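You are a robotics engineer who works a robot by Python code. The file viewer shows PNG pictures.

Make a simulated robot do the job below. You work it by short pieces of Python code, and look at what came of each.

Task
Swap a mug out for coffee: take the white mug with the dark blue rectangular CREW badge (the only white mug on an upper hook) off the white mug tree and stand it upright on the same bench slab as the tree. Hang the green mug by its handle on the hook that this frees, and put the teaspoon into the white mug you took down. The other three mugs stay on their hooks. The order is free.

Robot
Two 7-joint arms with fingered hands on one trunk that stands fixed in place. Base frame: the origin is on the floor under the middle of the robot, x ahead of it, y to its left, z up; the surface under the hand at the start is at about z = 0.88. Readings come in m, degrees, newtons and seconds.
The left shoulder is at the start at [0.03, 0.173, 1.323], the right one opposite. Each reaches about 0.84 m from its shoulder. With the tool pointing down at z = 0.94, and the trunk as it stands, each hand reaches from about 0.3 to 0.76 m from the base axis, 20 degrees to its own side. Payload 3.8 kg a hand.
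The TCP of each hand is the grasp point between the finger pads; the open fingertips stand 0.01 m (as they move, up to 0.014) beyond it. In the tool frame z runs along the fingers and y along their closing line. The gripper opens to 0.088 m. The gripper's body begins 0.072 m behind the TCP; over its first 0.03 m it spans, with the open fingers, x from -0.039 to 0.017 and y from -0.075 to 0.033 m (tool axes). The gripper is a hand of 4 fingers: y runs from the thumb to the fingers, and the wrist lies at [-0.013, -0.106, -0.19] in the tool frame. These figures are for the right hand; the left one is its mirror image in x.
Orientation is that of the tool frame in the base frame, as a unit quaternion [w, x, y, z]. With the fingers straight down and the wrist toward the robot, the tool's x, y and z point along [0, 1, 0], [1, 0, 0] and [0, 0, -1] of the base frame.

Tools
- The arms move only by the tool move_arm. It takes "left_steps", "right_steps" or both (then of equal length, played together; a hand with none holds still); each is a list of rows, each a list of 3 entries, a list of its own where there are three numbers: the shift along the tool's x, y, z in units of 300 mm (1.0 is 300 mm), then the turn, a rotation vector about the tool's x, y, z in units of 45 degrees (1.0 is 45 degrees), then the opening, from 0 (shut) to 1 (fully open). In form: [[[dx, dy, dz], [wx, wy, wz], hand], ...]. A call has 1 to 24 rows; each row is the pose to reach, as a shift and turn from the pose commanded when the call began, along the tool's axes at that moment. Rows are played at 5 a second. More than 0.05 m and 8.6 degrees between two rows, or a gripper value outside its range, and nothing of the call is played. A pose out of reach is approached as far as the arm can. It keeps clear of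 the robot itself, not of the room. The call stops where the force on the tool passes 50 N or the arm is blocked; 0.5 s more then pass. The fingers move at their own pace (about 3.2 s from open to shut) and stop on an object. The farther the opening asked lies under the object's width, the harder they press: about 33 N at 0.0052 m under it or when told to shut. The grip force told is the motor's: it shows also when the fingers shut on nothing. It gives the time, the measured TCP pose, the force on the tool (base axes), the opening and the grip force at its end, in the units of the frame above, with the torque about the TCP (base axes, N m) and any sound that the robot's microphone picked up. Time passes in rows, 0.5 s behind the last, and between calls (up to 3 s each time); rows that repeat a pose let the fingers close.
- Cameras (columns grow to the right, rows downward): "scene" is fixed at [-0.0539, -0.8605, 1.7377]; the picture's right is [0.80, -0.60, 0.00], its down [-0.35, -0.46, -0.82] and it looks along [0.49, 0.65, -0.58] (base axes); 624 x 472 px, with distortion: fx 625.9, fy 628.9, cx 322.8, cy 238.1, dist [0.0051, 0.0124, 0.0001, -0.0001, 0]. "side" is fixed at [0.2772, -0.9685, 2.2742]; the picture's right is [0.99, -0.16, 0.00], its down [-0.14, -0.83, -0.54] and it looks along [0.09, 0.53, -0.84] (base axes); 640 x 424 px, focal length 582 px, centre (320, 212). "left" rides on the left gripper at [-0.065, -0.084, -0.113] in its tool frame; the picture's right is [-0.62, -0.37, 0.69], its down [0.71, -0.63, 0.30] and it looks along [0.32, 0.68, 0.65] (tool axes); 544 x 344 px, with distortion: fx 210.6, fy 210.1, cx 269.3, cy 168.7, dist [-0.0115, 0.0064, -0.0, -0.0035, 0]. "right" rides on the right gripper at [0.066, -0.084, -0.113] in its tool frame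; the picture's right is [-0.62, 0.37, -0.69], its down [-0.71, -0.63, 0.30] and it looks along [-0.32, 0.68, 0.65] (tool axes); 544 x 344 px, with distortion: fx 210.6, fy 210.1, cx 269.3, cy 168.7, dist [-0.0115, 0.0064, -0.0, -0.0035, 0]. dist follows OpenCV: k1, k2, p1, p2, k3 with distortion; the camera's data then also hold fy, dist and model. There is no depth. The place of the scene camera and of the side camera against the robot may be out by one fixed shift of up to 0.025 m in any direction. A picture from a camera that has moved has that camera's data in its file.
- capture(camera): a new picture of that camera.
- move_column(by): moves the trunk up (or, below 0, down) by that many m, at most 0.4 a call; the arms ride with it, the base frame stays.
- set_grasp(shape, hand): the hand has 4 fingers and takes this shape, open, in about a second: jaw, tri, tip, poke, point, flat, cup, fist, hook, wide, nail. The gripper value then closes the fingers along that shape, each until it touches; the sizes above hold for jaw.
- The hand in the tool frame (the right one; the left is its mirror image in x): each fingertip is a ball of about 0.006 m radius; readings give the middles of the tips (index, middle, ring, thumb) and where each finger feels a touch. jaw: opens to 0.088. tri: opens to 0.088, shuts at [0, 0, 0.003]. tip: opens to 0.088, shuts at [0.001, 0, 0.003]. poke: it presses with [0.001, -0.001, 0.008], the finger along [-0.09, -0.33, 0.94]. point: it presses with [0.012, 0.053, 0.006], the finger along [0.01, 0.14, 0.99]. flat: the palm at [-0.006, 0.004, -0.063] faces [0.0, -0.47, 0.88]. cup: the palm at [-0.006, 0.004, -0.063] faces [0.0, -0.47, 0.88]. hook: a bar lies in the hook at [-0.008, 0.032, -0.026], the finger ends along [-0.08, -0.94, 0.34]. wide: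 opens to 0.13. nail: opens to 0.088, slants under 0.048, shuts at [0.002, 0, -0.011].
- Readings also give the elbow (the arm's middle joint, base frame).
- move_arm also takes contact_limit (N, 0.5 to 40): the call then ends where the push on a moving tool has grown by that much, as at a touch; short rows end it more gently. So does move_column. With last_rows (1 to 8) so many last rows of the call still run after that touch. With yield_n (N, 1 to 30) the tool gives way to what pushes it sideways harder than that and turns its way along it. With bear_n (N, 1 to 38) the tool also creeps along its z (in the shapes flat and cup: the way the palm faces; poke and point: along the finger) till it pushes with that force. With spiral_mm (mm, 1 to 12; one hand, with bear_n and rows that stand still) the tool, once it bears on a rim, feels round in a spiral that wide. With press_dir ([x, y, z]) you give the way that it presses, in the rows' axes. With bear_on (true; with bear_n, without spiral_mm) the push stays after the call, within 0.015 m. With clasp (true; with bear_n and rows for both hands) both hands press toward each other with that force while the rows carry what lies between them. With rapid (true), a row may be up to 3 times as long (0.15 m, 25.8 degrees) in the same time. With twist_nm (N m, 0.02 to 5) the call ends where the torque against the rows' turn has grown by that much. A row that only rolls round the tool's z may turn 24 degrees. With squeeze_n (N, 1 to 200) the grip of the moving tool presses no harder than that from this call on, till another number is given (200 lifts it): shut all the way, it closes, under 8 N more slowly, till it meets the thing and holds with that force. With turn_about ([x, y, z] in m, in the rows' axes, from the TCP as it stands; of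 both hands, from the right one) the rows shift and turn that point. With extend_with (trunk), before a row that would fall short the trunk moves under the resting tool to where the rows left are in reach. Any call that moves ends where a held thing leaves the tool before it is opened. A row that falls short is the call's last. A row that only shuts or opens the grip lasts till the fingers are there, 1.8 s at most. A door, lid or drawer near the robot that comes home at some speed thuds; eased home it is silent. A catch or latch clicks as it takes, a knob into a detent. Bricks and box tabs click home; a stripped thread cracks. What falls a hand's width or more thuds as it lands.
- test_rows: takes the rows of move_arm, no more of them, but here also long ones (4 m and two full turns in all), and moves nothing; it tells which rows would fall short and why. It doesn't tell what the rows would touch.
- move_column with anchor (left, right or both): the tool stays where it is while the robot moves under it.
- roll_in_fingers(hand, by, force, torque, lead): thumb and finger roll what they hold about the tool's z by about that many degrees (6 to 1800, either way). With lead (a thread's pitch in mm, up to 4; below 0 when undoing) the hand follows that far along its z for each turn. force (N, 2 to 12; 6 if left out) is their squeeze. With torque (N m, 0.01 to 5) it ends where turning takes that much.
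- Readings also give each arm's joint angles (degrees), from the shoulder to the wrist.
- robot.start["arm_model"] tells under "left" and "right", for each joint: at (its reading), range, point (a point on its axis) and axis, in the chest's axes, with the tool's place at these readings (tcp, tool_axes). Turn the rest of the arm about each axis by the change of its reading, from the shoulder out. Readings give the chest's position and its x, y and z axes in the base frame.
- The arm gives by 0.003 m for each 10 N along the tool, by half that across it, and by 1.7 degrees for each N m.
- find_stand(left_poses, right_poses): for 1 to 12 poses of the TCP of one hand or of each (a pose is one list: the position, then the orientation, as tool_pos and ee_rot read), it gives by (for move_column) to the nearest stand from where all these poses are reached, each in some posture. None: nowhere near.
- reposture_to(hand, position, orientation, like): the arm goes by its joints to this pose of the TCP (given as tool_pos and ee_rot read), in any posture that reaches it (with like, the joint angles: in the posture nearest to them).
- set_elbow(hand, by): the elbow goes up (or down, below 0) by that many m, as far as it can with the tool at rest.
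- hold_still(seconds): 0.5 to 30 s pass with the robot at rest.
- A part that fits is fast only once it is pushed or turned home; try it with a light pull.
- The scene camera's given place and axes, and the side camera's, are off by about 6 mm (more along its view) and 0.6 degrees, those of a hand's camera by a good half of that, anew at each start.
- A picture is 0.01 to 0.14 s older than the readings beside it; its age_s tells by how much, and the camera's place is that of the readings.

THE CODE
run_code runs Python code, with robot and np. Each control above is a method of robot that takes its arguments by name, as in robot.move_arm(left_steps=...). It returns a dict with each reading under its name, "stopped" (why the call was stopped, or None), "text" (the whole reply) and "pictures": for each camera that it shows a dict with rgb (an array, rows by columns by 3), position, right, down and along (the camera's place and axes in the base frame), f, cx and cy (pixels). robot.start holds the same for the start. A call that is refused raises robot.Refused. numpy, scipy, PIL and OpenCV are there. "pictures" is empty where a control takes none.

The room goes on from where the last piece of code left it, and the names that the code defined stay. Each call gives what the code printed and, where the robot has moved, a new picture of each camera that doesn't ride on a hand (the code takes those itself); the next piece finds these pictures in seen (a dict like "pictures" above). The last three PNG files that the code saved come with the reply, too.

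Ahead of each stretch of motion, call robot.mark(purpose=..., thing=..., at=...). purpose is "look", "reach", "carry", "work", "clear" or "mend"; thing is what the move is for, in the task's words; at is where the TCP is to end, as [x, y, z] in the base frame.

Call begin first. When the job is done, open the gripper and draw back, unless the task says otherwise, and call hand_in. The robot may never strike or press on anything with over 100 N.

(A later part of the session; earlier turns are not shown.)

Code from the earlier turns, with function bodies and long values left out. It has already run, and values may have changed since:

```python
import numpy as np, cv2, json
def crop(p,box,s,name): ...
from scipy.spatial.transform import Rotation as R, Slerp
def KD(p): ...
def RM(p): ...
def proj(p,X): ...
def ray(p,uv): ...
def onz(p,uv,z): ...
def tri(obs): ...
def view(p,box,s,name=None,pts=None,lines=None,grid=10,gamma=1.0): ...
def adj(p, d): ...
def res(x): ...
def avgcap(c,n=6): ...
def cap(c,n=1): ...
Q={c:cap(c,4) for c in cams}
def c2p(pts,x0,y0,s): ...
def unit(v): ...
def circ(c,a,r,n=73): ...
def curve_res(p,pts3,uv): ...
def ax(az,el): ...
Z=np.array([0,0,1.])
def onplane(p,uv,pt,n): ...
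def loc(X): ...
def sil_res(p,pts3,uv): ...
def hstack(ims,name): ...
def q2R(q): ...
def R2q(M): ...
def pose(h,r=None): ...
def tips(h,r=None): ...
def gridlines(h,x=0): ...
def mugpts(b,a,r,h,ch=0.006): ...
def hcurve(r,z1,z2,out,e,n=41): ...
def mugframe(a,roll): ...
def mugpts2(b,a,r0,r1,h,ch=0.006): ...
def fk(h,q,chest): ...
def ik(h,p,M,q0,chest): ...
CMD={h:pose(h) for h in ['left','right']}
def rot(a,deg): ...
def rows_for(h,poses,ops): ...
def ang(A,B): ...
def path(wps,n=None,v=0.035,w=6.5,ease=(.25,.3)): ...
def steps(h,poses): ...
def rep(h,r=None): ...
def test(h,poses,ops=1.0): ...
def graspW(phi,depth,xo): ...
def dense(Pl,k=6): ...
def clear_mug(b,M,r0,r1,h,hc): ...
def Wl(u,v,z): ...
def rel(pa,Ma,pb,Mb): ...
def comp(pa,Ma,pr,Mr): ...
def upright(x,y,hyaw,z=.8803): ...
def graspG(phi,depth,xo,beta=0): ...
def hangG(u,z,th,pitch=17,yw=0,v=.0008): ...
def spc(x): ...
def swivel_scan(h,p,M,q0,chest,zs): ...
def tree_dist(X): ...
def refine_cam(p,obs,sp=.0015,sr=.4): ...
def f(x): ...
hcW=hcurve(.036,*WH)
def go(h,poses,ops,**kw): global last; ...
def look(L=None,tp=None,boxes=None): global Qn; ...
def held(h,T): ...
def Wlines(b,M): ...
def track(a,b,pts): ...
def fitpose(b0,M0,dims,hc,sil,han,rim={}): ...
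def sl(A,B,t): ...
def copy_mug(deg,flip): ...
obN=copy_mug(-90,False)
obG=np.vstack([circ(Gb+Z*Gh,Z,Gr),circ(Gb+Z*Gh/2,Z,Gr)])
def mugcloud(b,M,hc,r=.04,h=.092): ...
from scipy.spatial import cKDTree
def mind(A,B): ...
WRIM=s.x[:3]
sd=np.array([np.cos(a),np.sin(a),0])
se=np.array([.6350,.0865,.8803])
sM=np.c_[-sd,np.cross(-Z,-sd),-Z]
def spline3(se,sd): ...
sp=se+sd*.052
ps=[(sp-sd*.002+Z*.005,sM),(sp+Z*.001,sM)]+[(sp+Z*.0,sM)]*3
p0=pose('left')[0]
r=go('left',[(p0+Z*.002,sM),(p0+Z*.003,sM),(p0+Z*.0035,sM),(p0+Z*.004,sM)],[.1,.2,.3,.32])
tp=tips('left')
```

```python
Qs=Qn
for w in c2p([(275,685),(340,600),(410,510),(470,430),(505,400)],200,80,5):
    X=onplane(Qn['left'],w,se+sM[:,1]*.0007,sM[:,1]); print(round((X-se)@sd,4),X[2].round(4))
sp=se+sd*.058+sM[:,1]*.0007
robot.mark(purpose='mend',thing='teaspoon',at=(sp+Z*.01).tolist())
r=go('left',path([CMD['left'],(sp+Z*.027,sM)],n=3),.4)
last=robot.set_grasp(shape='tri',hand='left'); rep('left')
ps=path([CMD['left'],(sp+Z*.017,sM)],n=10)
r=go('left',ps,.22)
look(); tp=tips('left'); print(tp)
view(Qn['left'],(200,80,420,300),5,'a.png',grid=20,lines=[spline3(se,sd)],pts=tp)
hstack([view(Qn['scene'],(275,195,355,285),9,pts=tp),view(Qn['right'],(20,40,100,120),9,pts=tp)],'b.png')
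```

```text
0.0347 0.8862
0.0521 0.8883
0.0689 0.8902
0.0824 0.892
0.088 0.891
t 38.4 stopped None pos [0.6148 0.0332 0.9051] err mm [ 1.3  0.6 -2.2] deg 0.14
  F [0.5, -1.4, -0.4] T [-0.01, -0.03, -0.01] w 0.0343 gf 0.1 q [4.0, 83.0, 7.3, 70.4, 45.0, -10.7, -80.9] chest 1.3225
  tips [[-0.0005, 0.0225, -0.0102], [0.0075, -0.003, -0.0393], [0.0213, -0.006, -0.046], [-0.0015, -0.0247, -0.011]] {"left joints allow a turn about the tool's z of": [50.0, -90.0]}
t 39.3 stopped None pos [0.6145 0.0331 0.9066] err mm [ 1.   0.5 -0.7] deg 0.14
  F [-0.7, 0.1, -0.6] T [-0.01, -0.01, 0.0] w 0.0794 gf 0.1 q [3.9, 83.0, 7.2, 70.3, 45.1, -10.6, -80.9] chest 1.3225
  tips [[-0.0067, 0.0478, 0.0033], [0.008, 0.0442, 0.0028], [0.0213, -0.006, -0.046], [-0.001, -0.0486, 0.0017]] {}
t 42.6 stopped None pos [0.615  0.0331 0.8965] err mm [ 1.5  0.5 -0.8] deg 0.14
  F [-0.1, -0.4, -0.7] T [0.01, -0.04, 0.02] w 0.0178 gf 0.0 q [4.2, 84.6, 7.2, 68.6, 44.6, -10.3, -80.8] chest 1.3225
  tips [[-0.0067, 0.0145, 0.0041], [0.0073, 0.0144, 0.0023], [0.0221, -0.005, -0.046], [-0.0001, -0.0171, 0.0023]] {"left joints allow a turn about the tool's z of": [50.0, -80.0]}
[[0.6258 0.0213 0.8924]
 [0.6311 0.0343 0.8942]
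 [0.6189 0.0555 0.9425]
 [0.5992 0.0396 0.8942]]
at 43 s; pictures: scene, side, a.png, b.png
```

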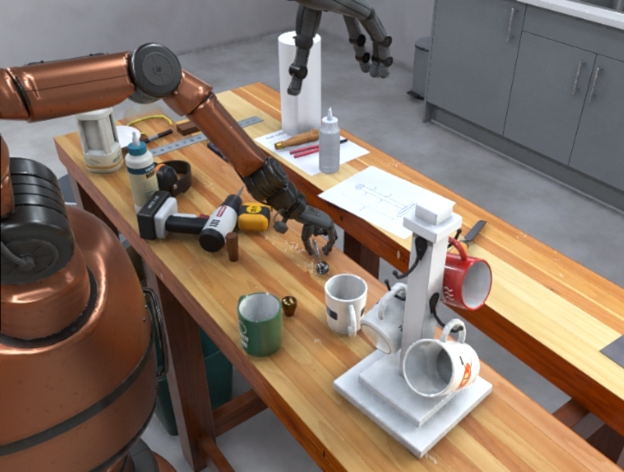

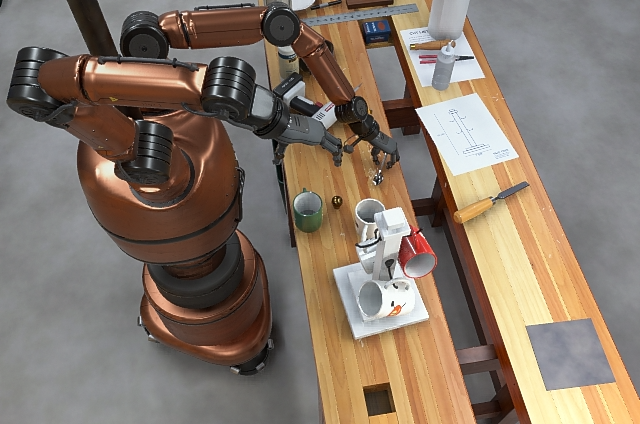

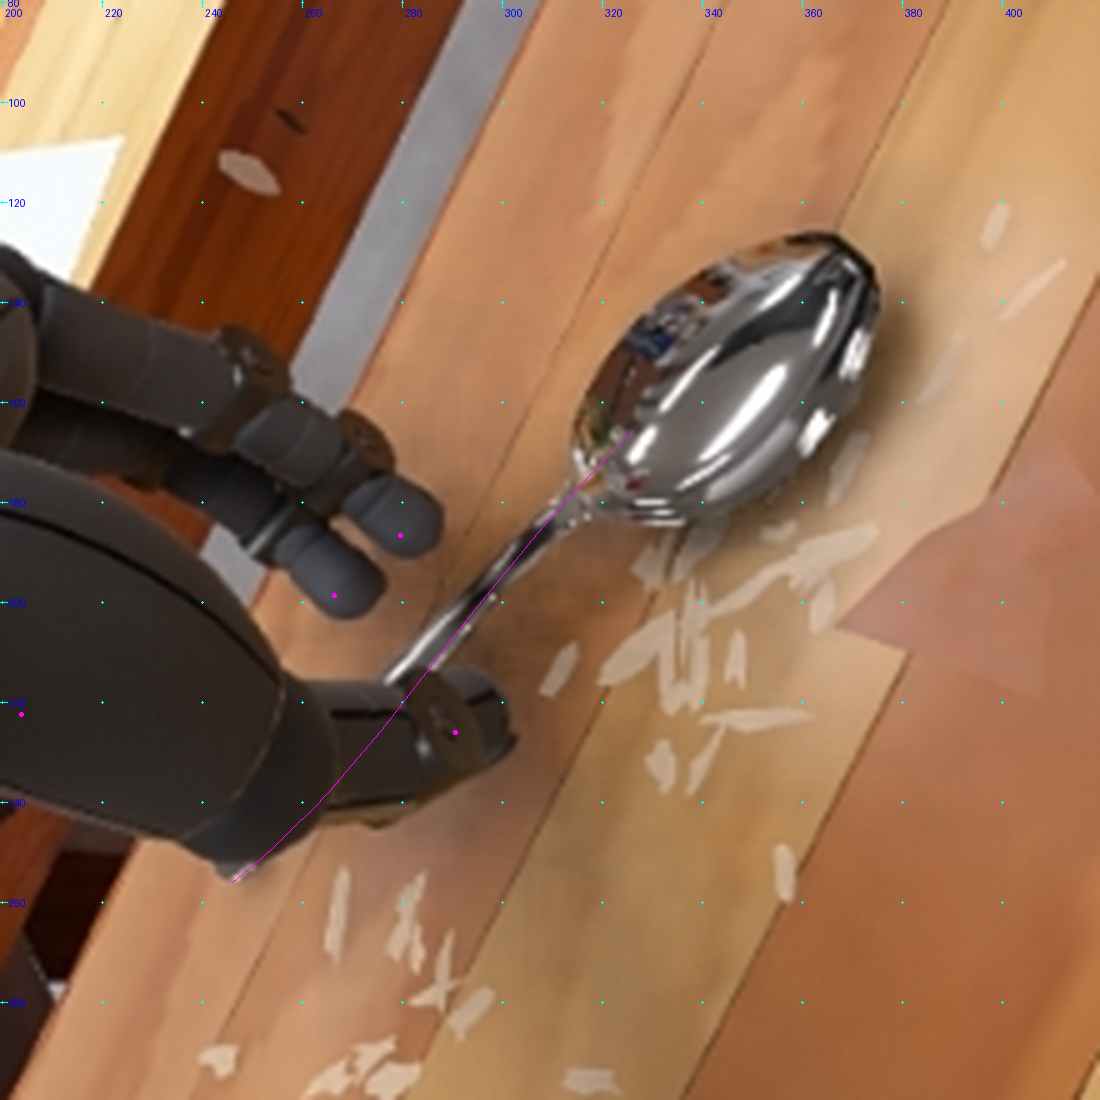

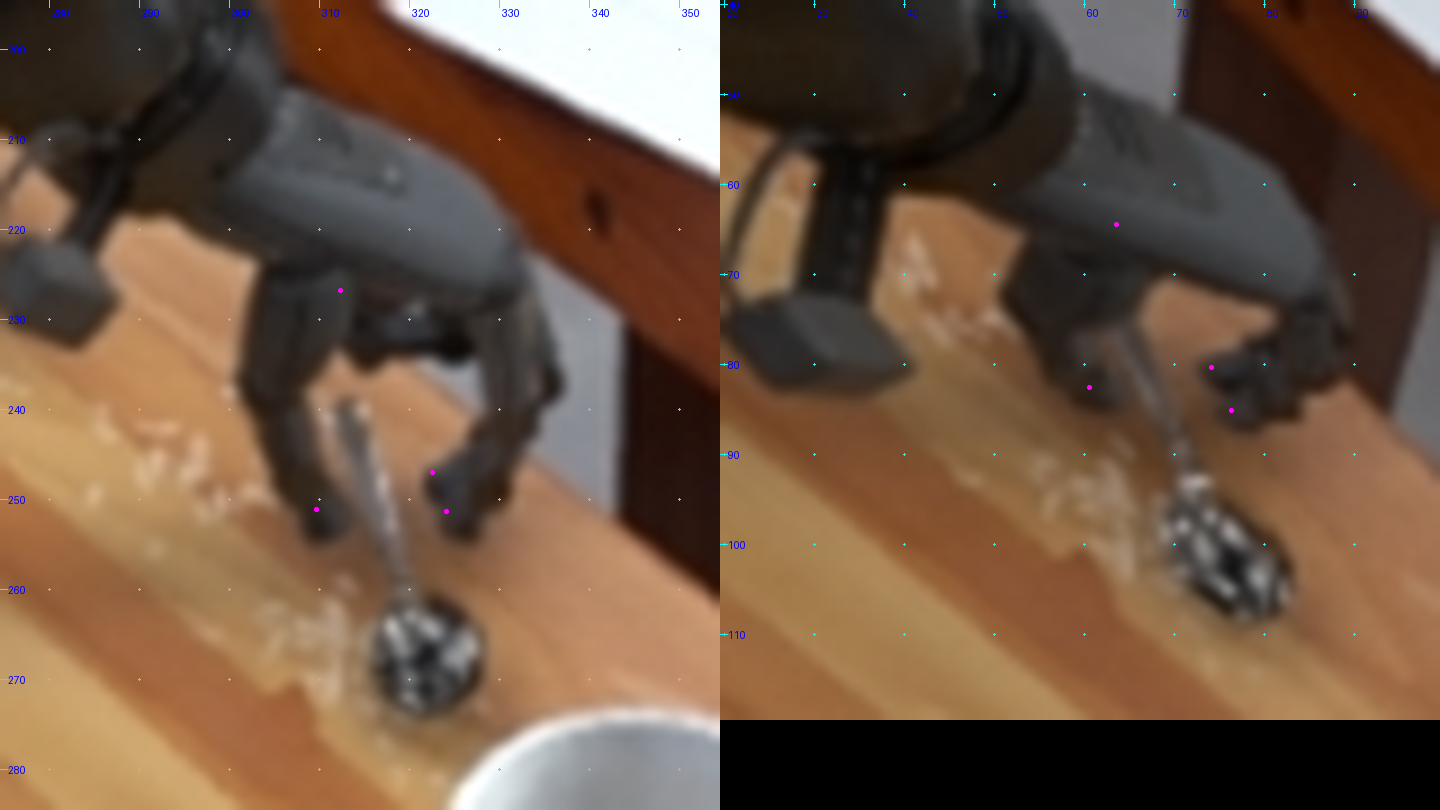

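```python
sM2=sM@rot([0,1,0],-8)
g=(se+sd*.056+sM[:,1]*.0008+Z*.0110,sM2)
r=go('left',path([CMD['left'],g],n=3),.22)
print(tips('left'))
zc=tips('left')[[0,1,3],2].mean(); print(zc)
if abs(zc-.8879)<.0009:
    r=go('left',[g]*3,0,squeeze_n=8)
look(); tp=tips('left'); print(tp)
view(Qn['left'],(200,80,420,300),5,'a.png',grid=20,lines=[spline3(se,sd)],pts=tp)
hstack([view(Qn['scene'],(275,195,355,285),9,pts=tp),view(Qn['right'],(20,40,100,120),9,pts=tp)],'b.png')
```

```text
t 44.2 stopped None pos [0.6147 0.0341 0.8916] err mm [ 0.4 -0.4  0.3] deg 0.4
  F [0.5, -0.3, 2.4] T [0.01, -0.05, 0.0] w 0.0182 gf 0.1 q [7.7, 86.1, 8.2, 64.4, 45.0, -1.1, -80.2] chest 1.3225
  tips [[-0.0067, 0.0145, 0.0041], [0.0073, 0.0144, 0.0023], [0.0221, -0.005, -0.046], [-0.0001, -0.0171, 0.0023]] {'left_touch': [None, [0.011, 0.0135, 0.0104], None, None], "left joints allow a turn about the tool's z of": [40.0, -80.0]}
[[0.6253 0.0218 0.8885]
 [0.6307 0.0349 0.8883]
 [0.6209 0.0623 0.934 ]
 [0.5988 0.0403 0.8893]]
0.888721810238826
t 46.1 stopped None pos [0.6159 0.0356 0.8897] err mm [ 1.6  1.1 -1.6] deg 0.36
  F [-0.2, 0.0, 0.8] T [0.03, 0.01, -0.01] w 0.0 gf 5.8 q [7.7, 86.2, 8.1, 64.3, 45.0, -1.1, -80.2] chest 1.3225
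  tips [[-0.0074, -0.0012, 0.0018], [0.0079, 0.0034, 0.0019], [0.021, -0.0049, -0.0526], [0.0003, -0.0055, 0.0028]] {'left_mean force': [0.81, -0.42, 2.19], 'left_touch': [[-0.0041, -0.0029, -0.0024], [0.0089, 0.0007, 0.006], None, [-0.001, -0.0027, -0.0019]], 'right_mean force': [0.04, 0.14, 0.09], "left joints allow a turn about the tool's z of": [40.0, -80.0]}
[[0.6119 0.0291 0.889 ]
 [0.622  0.0412 0.8867]
 [0.6223 0.0636 0.9388]
 [0.6108 0.0376 0.8869]]
at 46 s; pictures: scene, side, a.png, b.png
```

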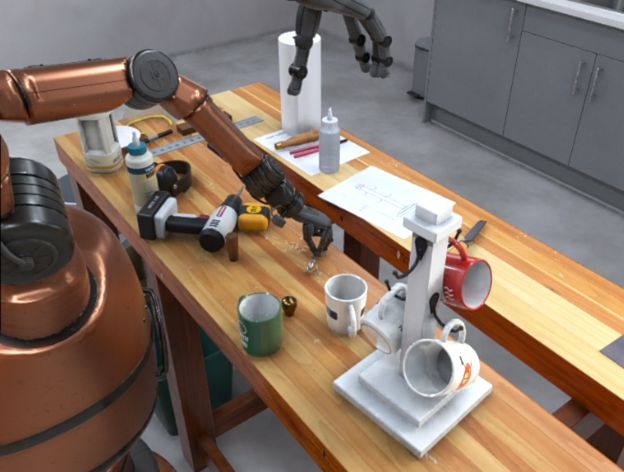

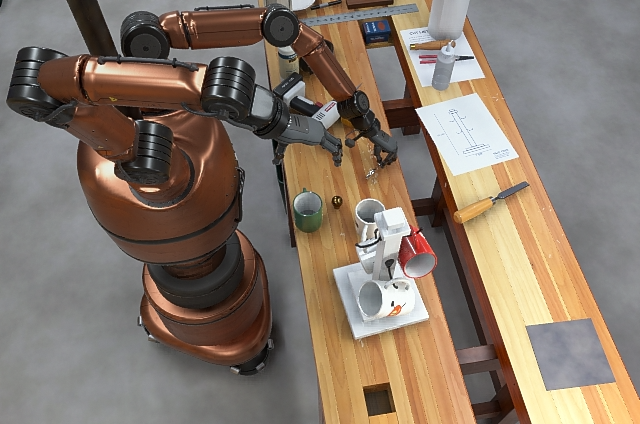

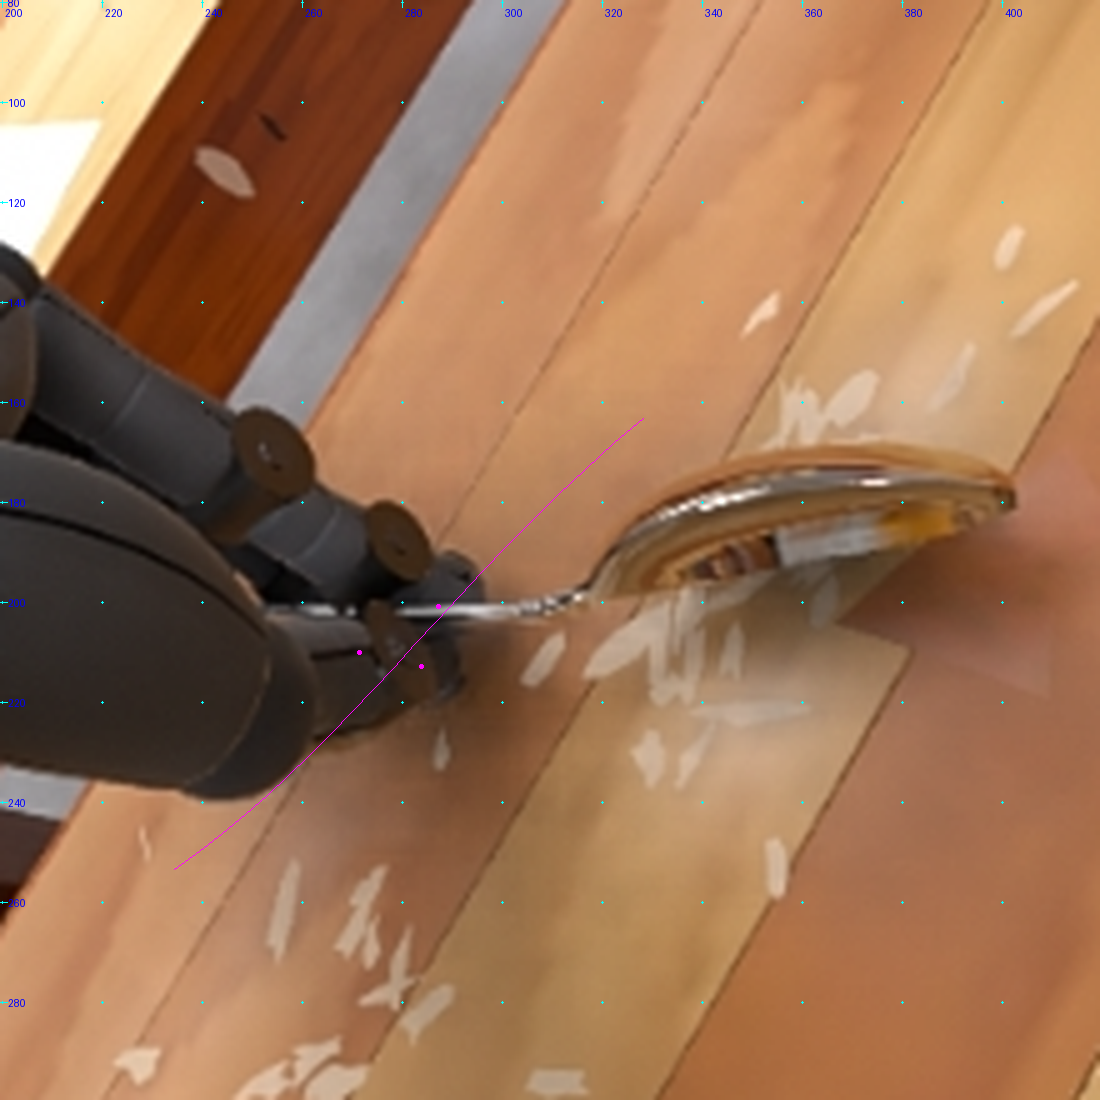

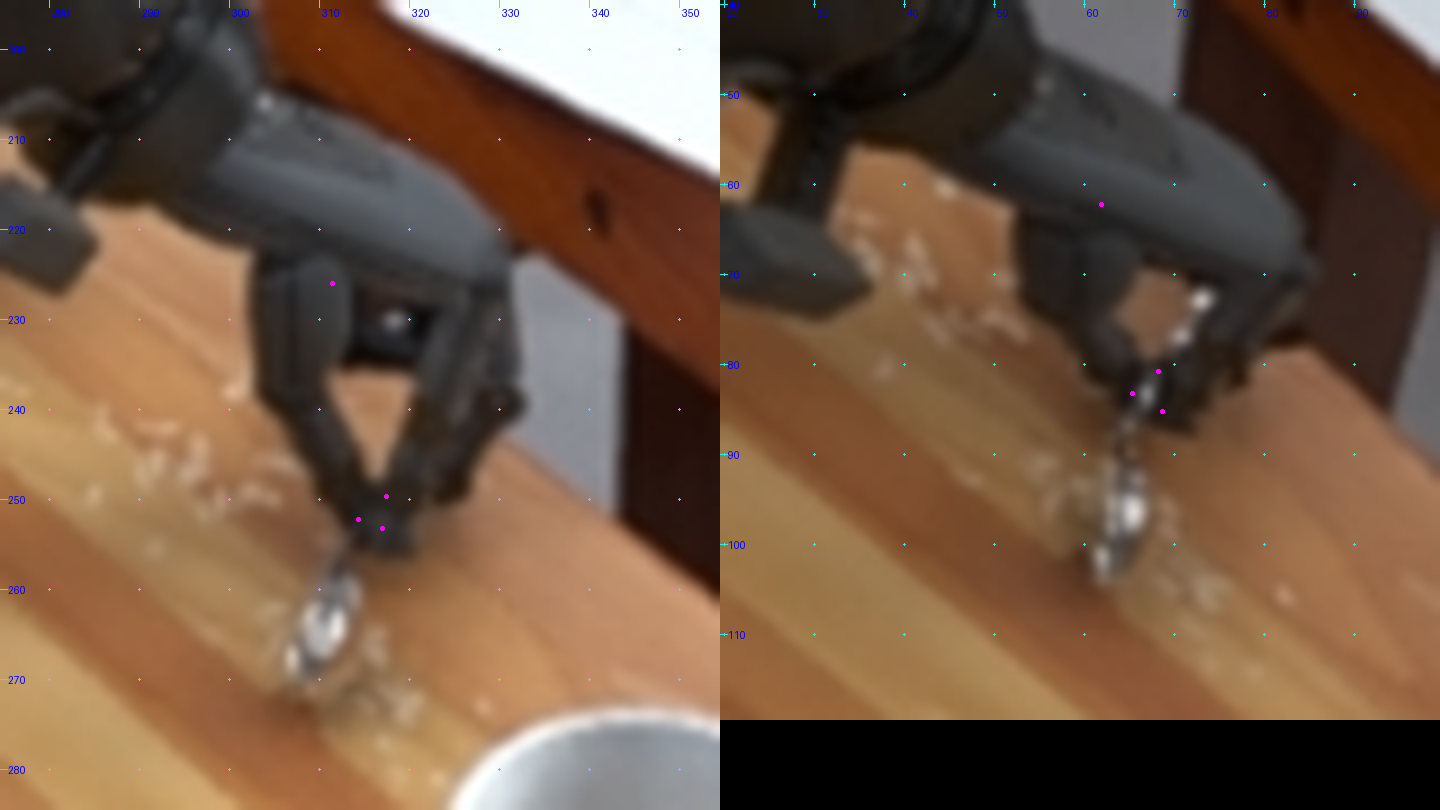

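```python
robot.mark(purpose='carry',thing='teaspoon',at=(WRIM+Z*.01).tolist())
p0,M0=CMD['left']
r=go('left',[(p0+Z*d,M0) for d in [.003,.009,.016,.024,.03]],0)
look(); tp=tips('left')
view(Qn['left'],(200,80,440,300),5,'a.png',grid=20,pts=tp)
hstack([view(Qn['scene'],(275,190,355,280),8,pts=tp),view(Qn['right'],(25,45,100,120),8,pts=tp),view(Qn['side'],(355,130,405,190),11,pts=tp)],'b.png')
```

```text
t 47.5 stopped None pos [0.6157 0.0339 0.9179] err mm [ 1.4 -0.6 -3.4] deg 0.36
  F [-0.9, -0.5, -0.1] T [-0.02, -0.03, 0.02] w 0.0 gf 3.8 q [6.3, 81.2, 7.4, 69.4, 45.5, -1.5, -78.6] chest 1.3225
  tips [[-0.0074, -0.0012, 0.0018], [0.0079, 0.0034, 0.0019], [0.021, -0.0049, -0.0526], [0.0012, -0.0048, 0.002]] {'left_touch': [[-0.0047, -0.0037, -0.0013], None, None, [-0.0017, -0.0029, -0.0022]], "left joints allow a turn about the tool's z of": [50.0, -90.0]}
at 48 s; pictures: scene, side, a.png, b.png
```

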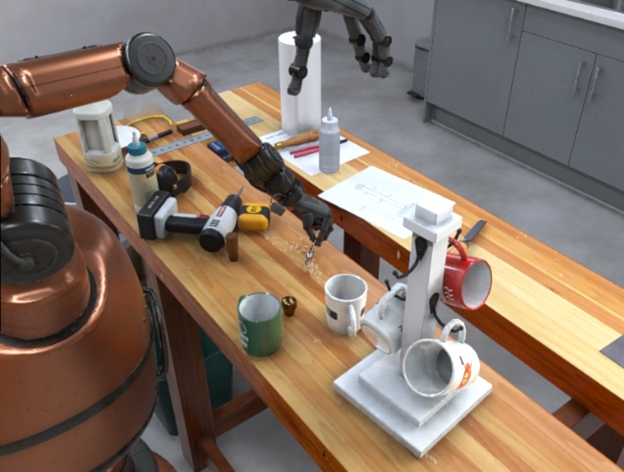

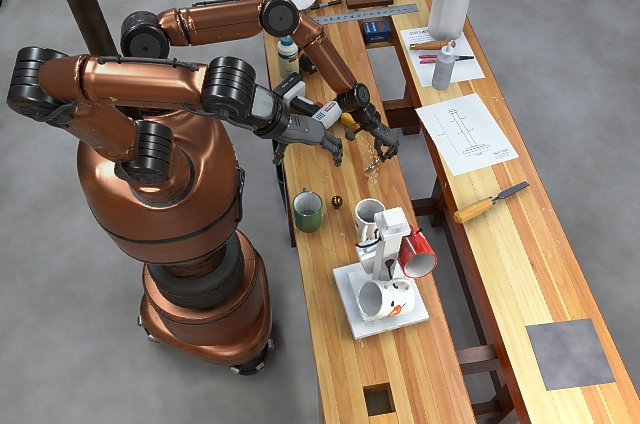

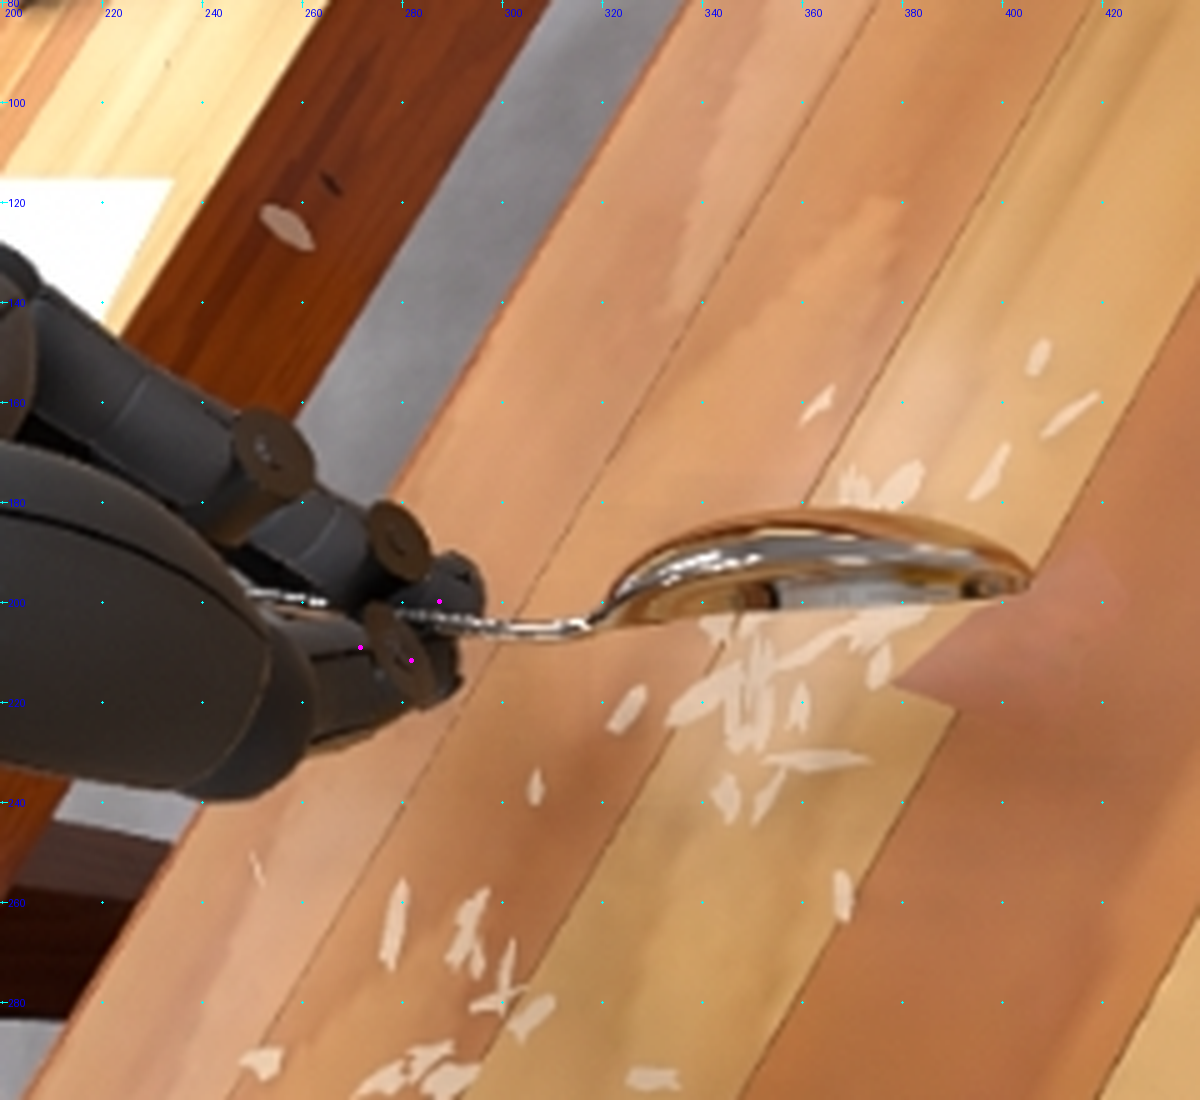

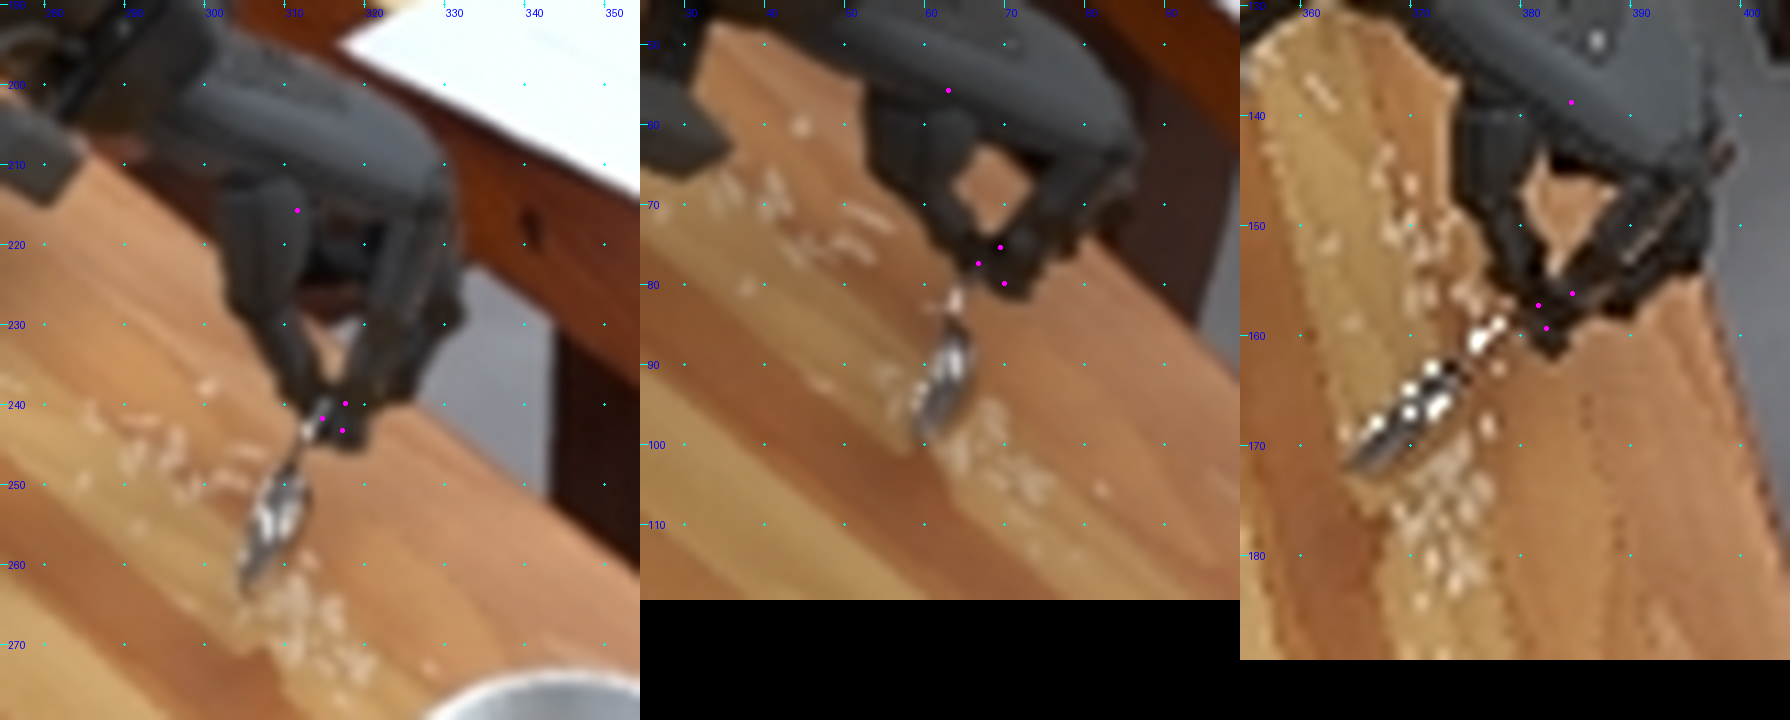

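```python
X,rs_=tri([(Qn['left'],(405.5,195.7)),(Qn['scene'],(305,262.7)),(Qn['right'],(60,99.5)),(Qn['side'],(364.5,172.5))]); print(X,rs_)
p0,M0=pose('left'); stip=M0.T@(X-p0); pinch=np.array([-.003,-.003,-.002]); sdir=unit(stip-pinch); print(stip,sdir,np.linalg.norm(stip-pinch))
# spheres for the left hand: (centre in tool frame, radius)
def seg(a,b,r,n=5): return [(np.array(a)+(np.array(b)-np.array(a))*t,r) for t in np.linspace(0,1,n)]
HS=seg([0,-.012,.002],[0,-.035,-.04],.008)+seg([0,-.035,-.04],[0,-.03,-.075],.014)+seg([-.007,.01,.002],[-.01,.032,-.055],.008)+seg([.008,.01,.002],[.008,.04,-.035],.008)+seg([.01,.02,-.07],[.01,-.04,-.105],.026)+seg([.013,-.06,-.13],[.013,-.106,-.19],.046)+seg([-.065,-.084,-.113],[-.06,-.09,-.13],.022,2)
HC=np.array([c for c,_ in HS]); HR=np.array([r_ for _,r_ in HS])
obW=np.vstack([circ(WRIM,Z,.039),np.array([WRIM[0],WRIM[1],.8803])+hcW@rot(Z,-118).T])
knob=onz(Q['scene'],(288.7,313.5),.8803); print(knob)
obK=circ(knob+Z*.035,Z,.016,9)
def hand_clear(p,M,ob): return round(float((cKDTree(ob).query(p+HC@M.T)[0]-HR).min()),3)
def drop_pose(slope,az,roll,zp=.972):
    d=ax(np.radians(az),-np.radians(slope))
    a=M0@sdir; az0=np.degrees(np.arctan2(a[1],a[0])); M=rot(Z,az-az0)@M0; a=M@sdir
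    M=R.align_vectors([d],[a])[0].as_matrix()@M; M=rot(d,roll)@M
    dh=unit(d*[1,1,0]); pp=np.array([WRIM[0],WRIM[1],zp])-dh*.023
    return pp-M@pinch,M
for slope in [58]:
  for az in [150,170,190,210,230]:
    for roll in [-30,0,30]:
        p,M=drop_pose(slope,az,roll); W_=p+HC@M.T
        print(slope,az,roll,'turn',round(ang(M0,M)),[hand_clear(p,M,o) for o in (obW,obG,obN,obK)],'table',round((W_[:,2]-HR).min()-.88,3),'cam',W_[-2].round(3),'wrist',W_[-3].round(3))
```

```text
[ 0.5517 -0.008   0.914 ] [array([-4.5, -3. ]), array([-0.3, -0.1]), array([-0.9,  0.4]), array([0.1, 0. ])]
[-0.0623 -0.0428  0.0128] [-0.813  -0.5457  0.2032] 0.07288834420512695
[ 0.4551 -0.0863  0.8803]
58 150 -30 turn 73 [-0.003, -0.015, 0.045, 0.058] table 0.078 cam [ 0.409 -0.13   0.98 ] wrist [ 0.392 -0.087  1.082]
58 150 0 turn 81 [0.002, 0.031, 0.062, 0.04] table 0.075 cam [ 0.447 -0.073  0.977] wrist [ 0.467 -0.007  1.066]
58 150 30 turn 97 [-0.003, 0.097, 0.072, 0.044] table 0.055 cam [ 0.503 -0.04   0.957] wrist [0.564 0.026 1.023]
58 170 -30 turn 63 [-0.003, 0.001, 0.043, 0.086] table 0.078 cam [ 0.403 -0.174  0.98 ] wrist [ 0.371 -0.14   1.082]
58 170 0 turn 68 [0.002, -0.009, 0.063, 0.046] table 0.075 cam [ 0.418 -0.107  0.977] wrist [ 0.415 -0.039  1.066]
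58 170 30 turn 83 [-0.003, 0.052, 0.08, 0.022] table 0.055 cam [ 0.46  -0.057  0.957] wrist [0.495 0.026 1.023]
58 190 -30 turn 58 [-0.003, 0.043, 0.042, 0.096] table 0.078 cam [ 0.411 -0.217  0.98 ] wrist [ 0.371 -0.196  1.082]
58 190 0 turn 58 [0.002, -0.015, 0.067, 0.068] table 0.075 cam [ 0.403 -0.149  0.977] wrist [ 0.377 -0.086  1.066]
58 190 30 turn 70 [-0.003, 0.008, 0.086, 0.022] table 0.055 cam [ 0.425 -0.088  0.957] wrist [0.43  0.002 1.023]
58 210 -30 turn 59 [-0.003, 0.075, 0.019, 0.1] table 0.078 cam [ 0.435 -0.255  0.98 ] wrist [ 0.389 -0.249  1.082]
58 210 0 turn 53 [0.002, 0.015, 0.067, 0.081] table 0.075 cam [ 0.404 -0.194  0.977] wrist [ 0.357 -0.144  1.066]
58 210 30 turn 62 [-0.003, -0.006, 0.091, 0.044] table 0.055 cam [ 0.403 -0.128  0.957] wrist [ 0.377 -0.043  1.023]
58 230 -30 turn 66 [-0.003, 0.1, -0.016, 0.094] table 0.078 cam [ 0.469 -0.283  0.98 ] wrist [ 0.424 -0.293  1.082]
58 230 0 turn 55 [0.002, 0.041, 0.043, 0.086] table 0.075 cam [ 0.419 -0.236  0.977] wrist [ 0.359 -0.204  1.066]
58 230 30 turn 58 [-0.003, -0.011, 0.087, 0.063] table 0.055 cam [ 0.397 -0.174  0.957] wrist [ 0.343 -0.103  1.023]
at 48 s; pictures: none, as the robot has not moved
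```

```python
dp,dM=drop_pose(57,218,-6,.977)
print([hand_clear(dp,dM,o) for o in (obW,obG,obN,obK)])
robot.mark(purpose='carry',thing='teaspoon',at=dp.tolist())
pc,Mc=CMD['left']
ps=path([(pc,Mc),(np.array([.595,-.02,1.0]),sl(Mc,dM,.4)),(np.array([.565,-.11,1.06]),sl(Mc,dM,.88)),(dp+Z*.075,dM)],n=18); print(steps('left',ps))
for p,M in ps[::2]: print(p,[hand_clear(p,M,o) for o in (obW,obG,obN,obK)],mind(p+np.linspace(pinch,stip,5)@M.T,obW),(p+M@stip)[2].round(3))
Qsp=Qn
r=go('left',ps,0)
look(); tp=tips('left'); p,M=pose('left'); L=[p+np.array([pinch,stip])@M.T,circ(WRIM,Z,.0383)]
view(Qn['left'],(200,80,500,320),4,'a.png',grid=20,lines=L)
hstack([view(Qn['scene'],(300,210,400,330),6,lines=L),view(Qn['right'],(70,90,160,180),7,lines=L),view(Qn['side'],(345,165,405,235),10,lines=L)],'b.png')
```

```text
[0.004, 0.048, 0.056, 0.091]
(18, np.float64(0.0188), np.float64(4.22))
[0.6137 0.0328 0.9246] [0.147, 0.157, 0.272, 0.145] 0.132 0.92
[0.6102 0.0233 0.9424] [0.14, 0.146, 0.259, 0.144] 0.119 0.932
[0.6036 0.0046 0.9713] [0.13, 0.13, 0.236, 0.144] 0.096 0.951
[ 0.5957 -0.018   0.998 ] [0.116, 0.116, 0.211, 0.146] 0.073 0.968
[ 0.5871 -0.0427  1.023 ] [0.102, 0.107, 0.185, 0.147] 0.053 0.983
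[ 0.5777 -0.0703  1.0463] [0.094, 0.104, 0.159, 0.152] 0.04 0.998
[ 0.5676 -0.1016  1.0594] [0.087, 0.099, 0.128, 0.156] 0.036 1.003
[ 0.5587 -0.1318  1.0583] [0.078, 0.093, 0.097, 0.155] 0.04 0.998
[ 0.5534 -0.1507  1.0545] [0.074, 0.092, 0.078, 0.154] 0.035 0.992
t 51.7 stopped None pos [ 0.5524 -0.1548  1.0517] err mm [-0.  -0.6 -1.8] deg 0.24
  F [0.1, -0.5, 0.0] T [0.01, -0.02, -0.01] w 0.0 gf 3.9 q [-27.5, 86.8, 17.3, 80.3, 45.6, -77.0, -82.1] chest 1.3228
  tips [[-0.0074, -0.0012, 0.0018], [0.0079, 0.0034, 0.0019], [0.021, -0.0049, -0.0526], [0.0012, -0.0048, 0.002]] {'left_touch': [[-0.0028, -0.0011, -0.0105], None, None, None], "left joints allow a turn about the tool's z of": [60.0, -60.0]}
at 52 s; pictures: scene, side, a.png, b.png
```

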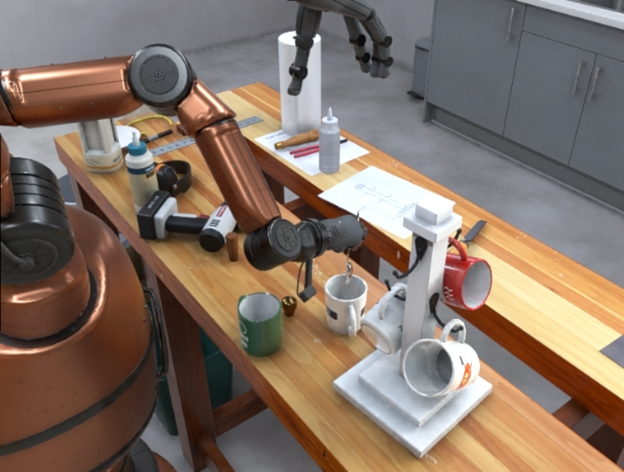

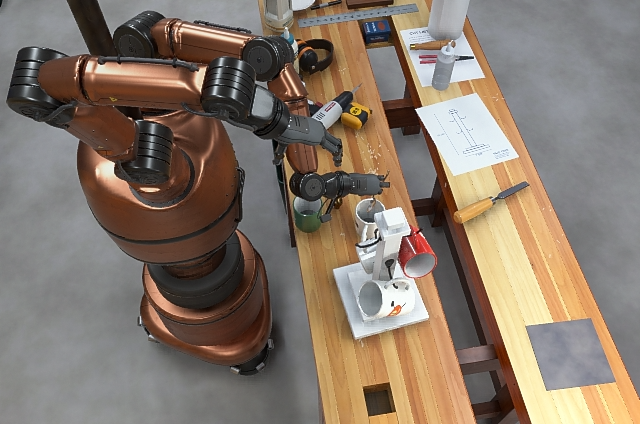

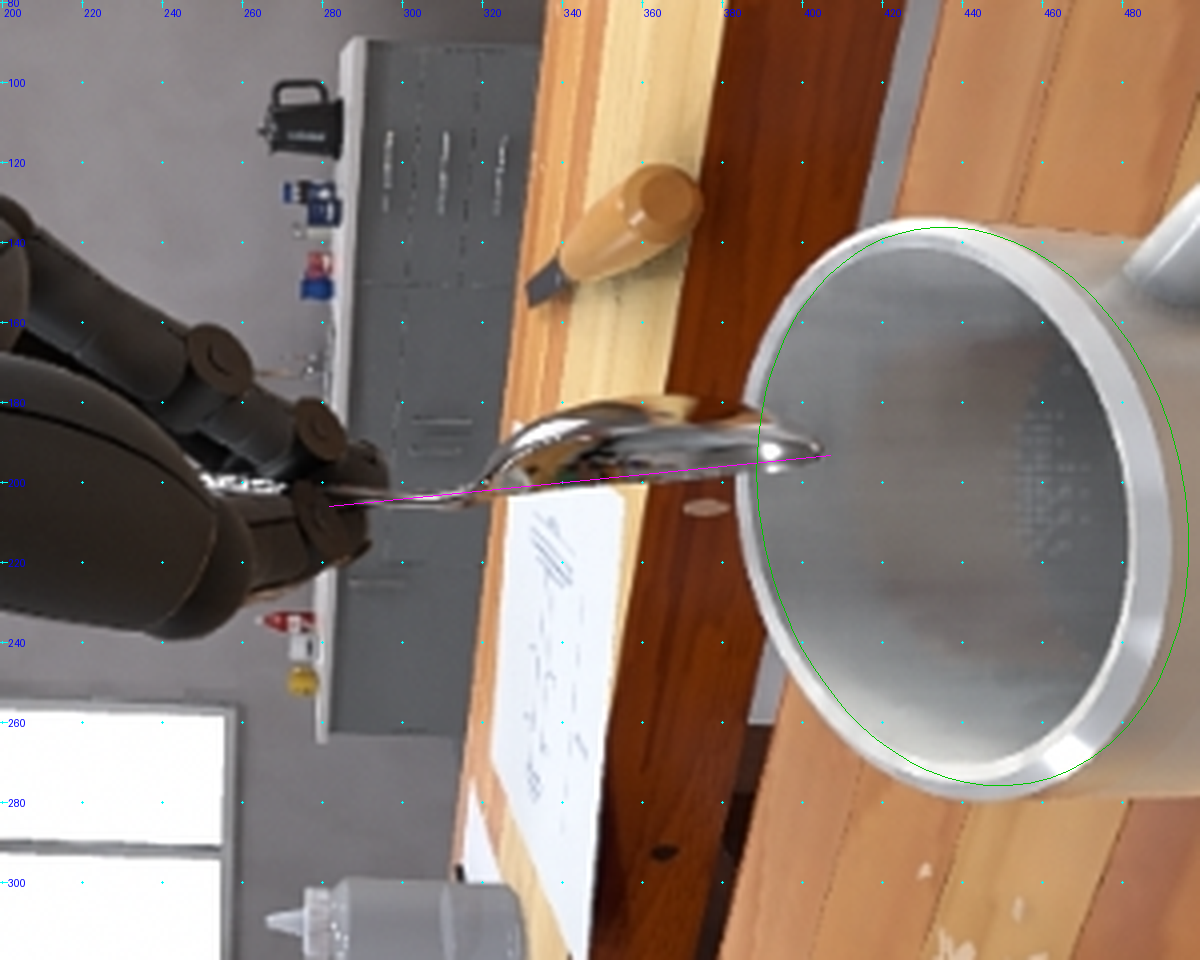

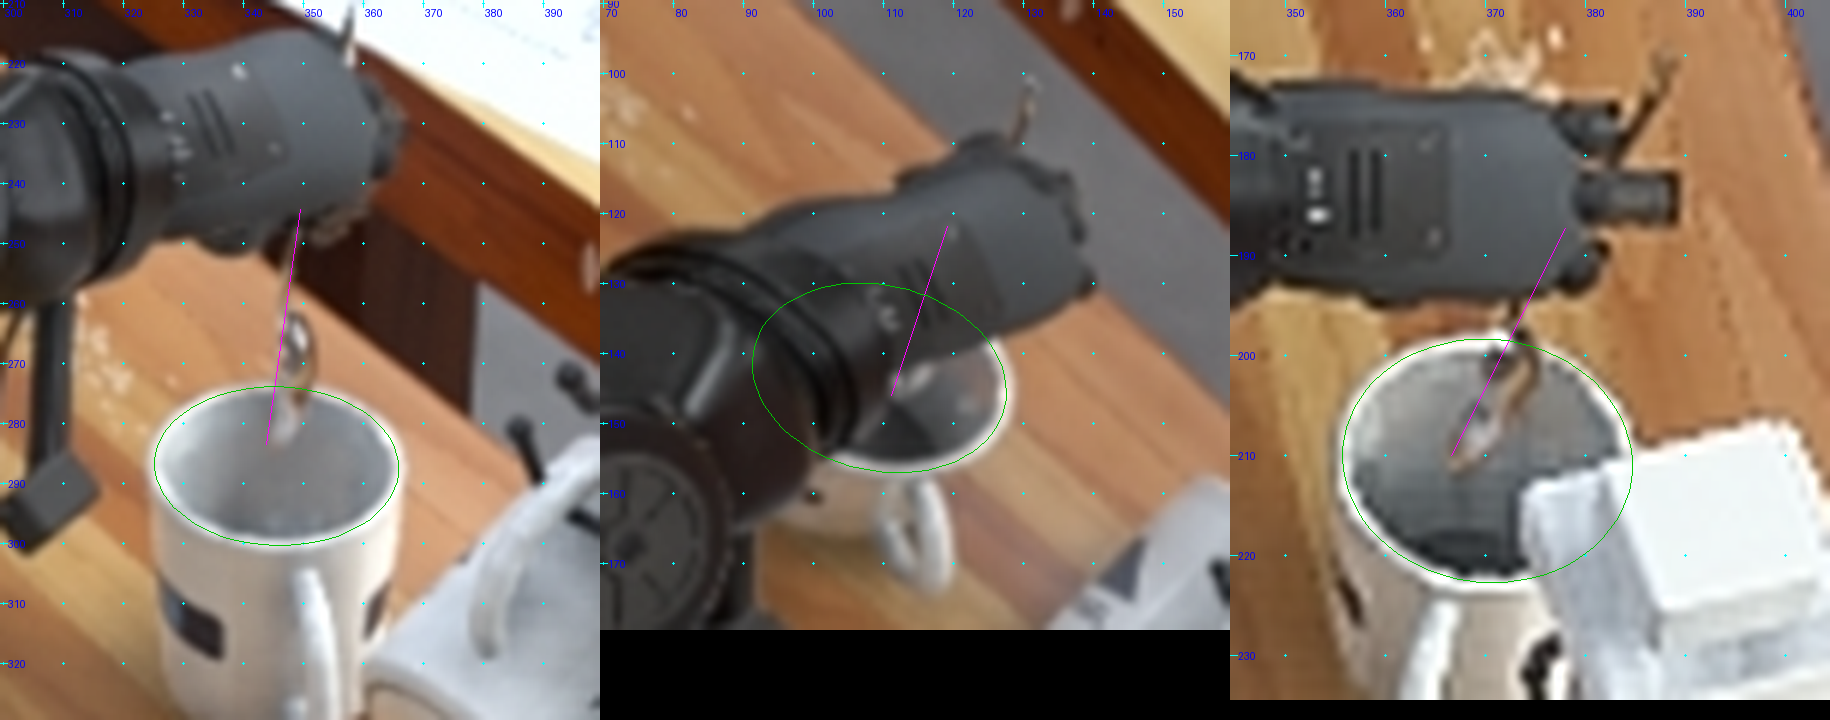

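```python
dp2=dp+Z*.002
r=go('left',path([CMD['left'],(dp2,dM)],n=8,ease=(.2,.6)),0)
robot.mark(purpose='clear',thing='teaspoon',at=(dp2+Z*.004).tolist())
r=go('left',[(dp2+Z*.001,dM),(dp2+Z*.003,dM),(dp2+Z*.004,dM),(dp2+Z*.005,dM)],[.1,.18,.22,.22])
print([l for l in r['text'].split('\n') if 'sound' in l or 'heard' in l])
look()
view(Qn['left'],(160,40,544,344),3,'a.png',grid=20)
hstack([view(Qn['scene'],(300,220,400,340),6),view(Qn['right'],(70,90,160,180),7),view(Qn['side'],(345,175,405,245),10)],'b.png')
```

```text
t 53.6 stopped None pos [ 0.5525 -0.1539  0.9774] err mm [ 0.1  0.3 -3.1] deg 0.32
  F [-0.4, 0.2, -0.1] T [0.01, 0.01, -0.01] w 0.0 gf 3.5 q [-26.6, 98.1, 15.1, 70.1, 41.5, -75.3, -79.5] chest 1.3232
  tips [[-0.0074, -0.0012, 0.0018], [0.0079, 0.0034, 0.0019], [0.021, -0.0049, -0.0526], [0.0012, -0.0048, 0.002]] {'left_touch': [[-0.0033, -0.0011, -0.011], None, None, None], "left joints allow a turn about the tool's z of": [60.0, -40.0]}
t 55.5 stopped None pos [ 0.5525 -0.1536  0.9836] err mm [ 0.1  0.6 -1.9] deg 0.17
  F [-0.1, 0.5, 0.4] T [0.01, 0.03, -0.02] w 0.0174 gf 0.0 q [-26.6, 97.2, 15.3, 71.0, 41.8, -75.4, -79.6] chest 1.3232
  tips [[-0.0078, 0.0153, 0.0039], [0.0085, 0.0154, 0.0028], [0.0215, -0.006, -0.0453], [0.0001, -0.0156, 0.0033]] {"left joints allow a turn about the tool's z of": [60.0, -40.0]}
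[]
at 56 s; pictures: scene, side, a.png, b.png
```

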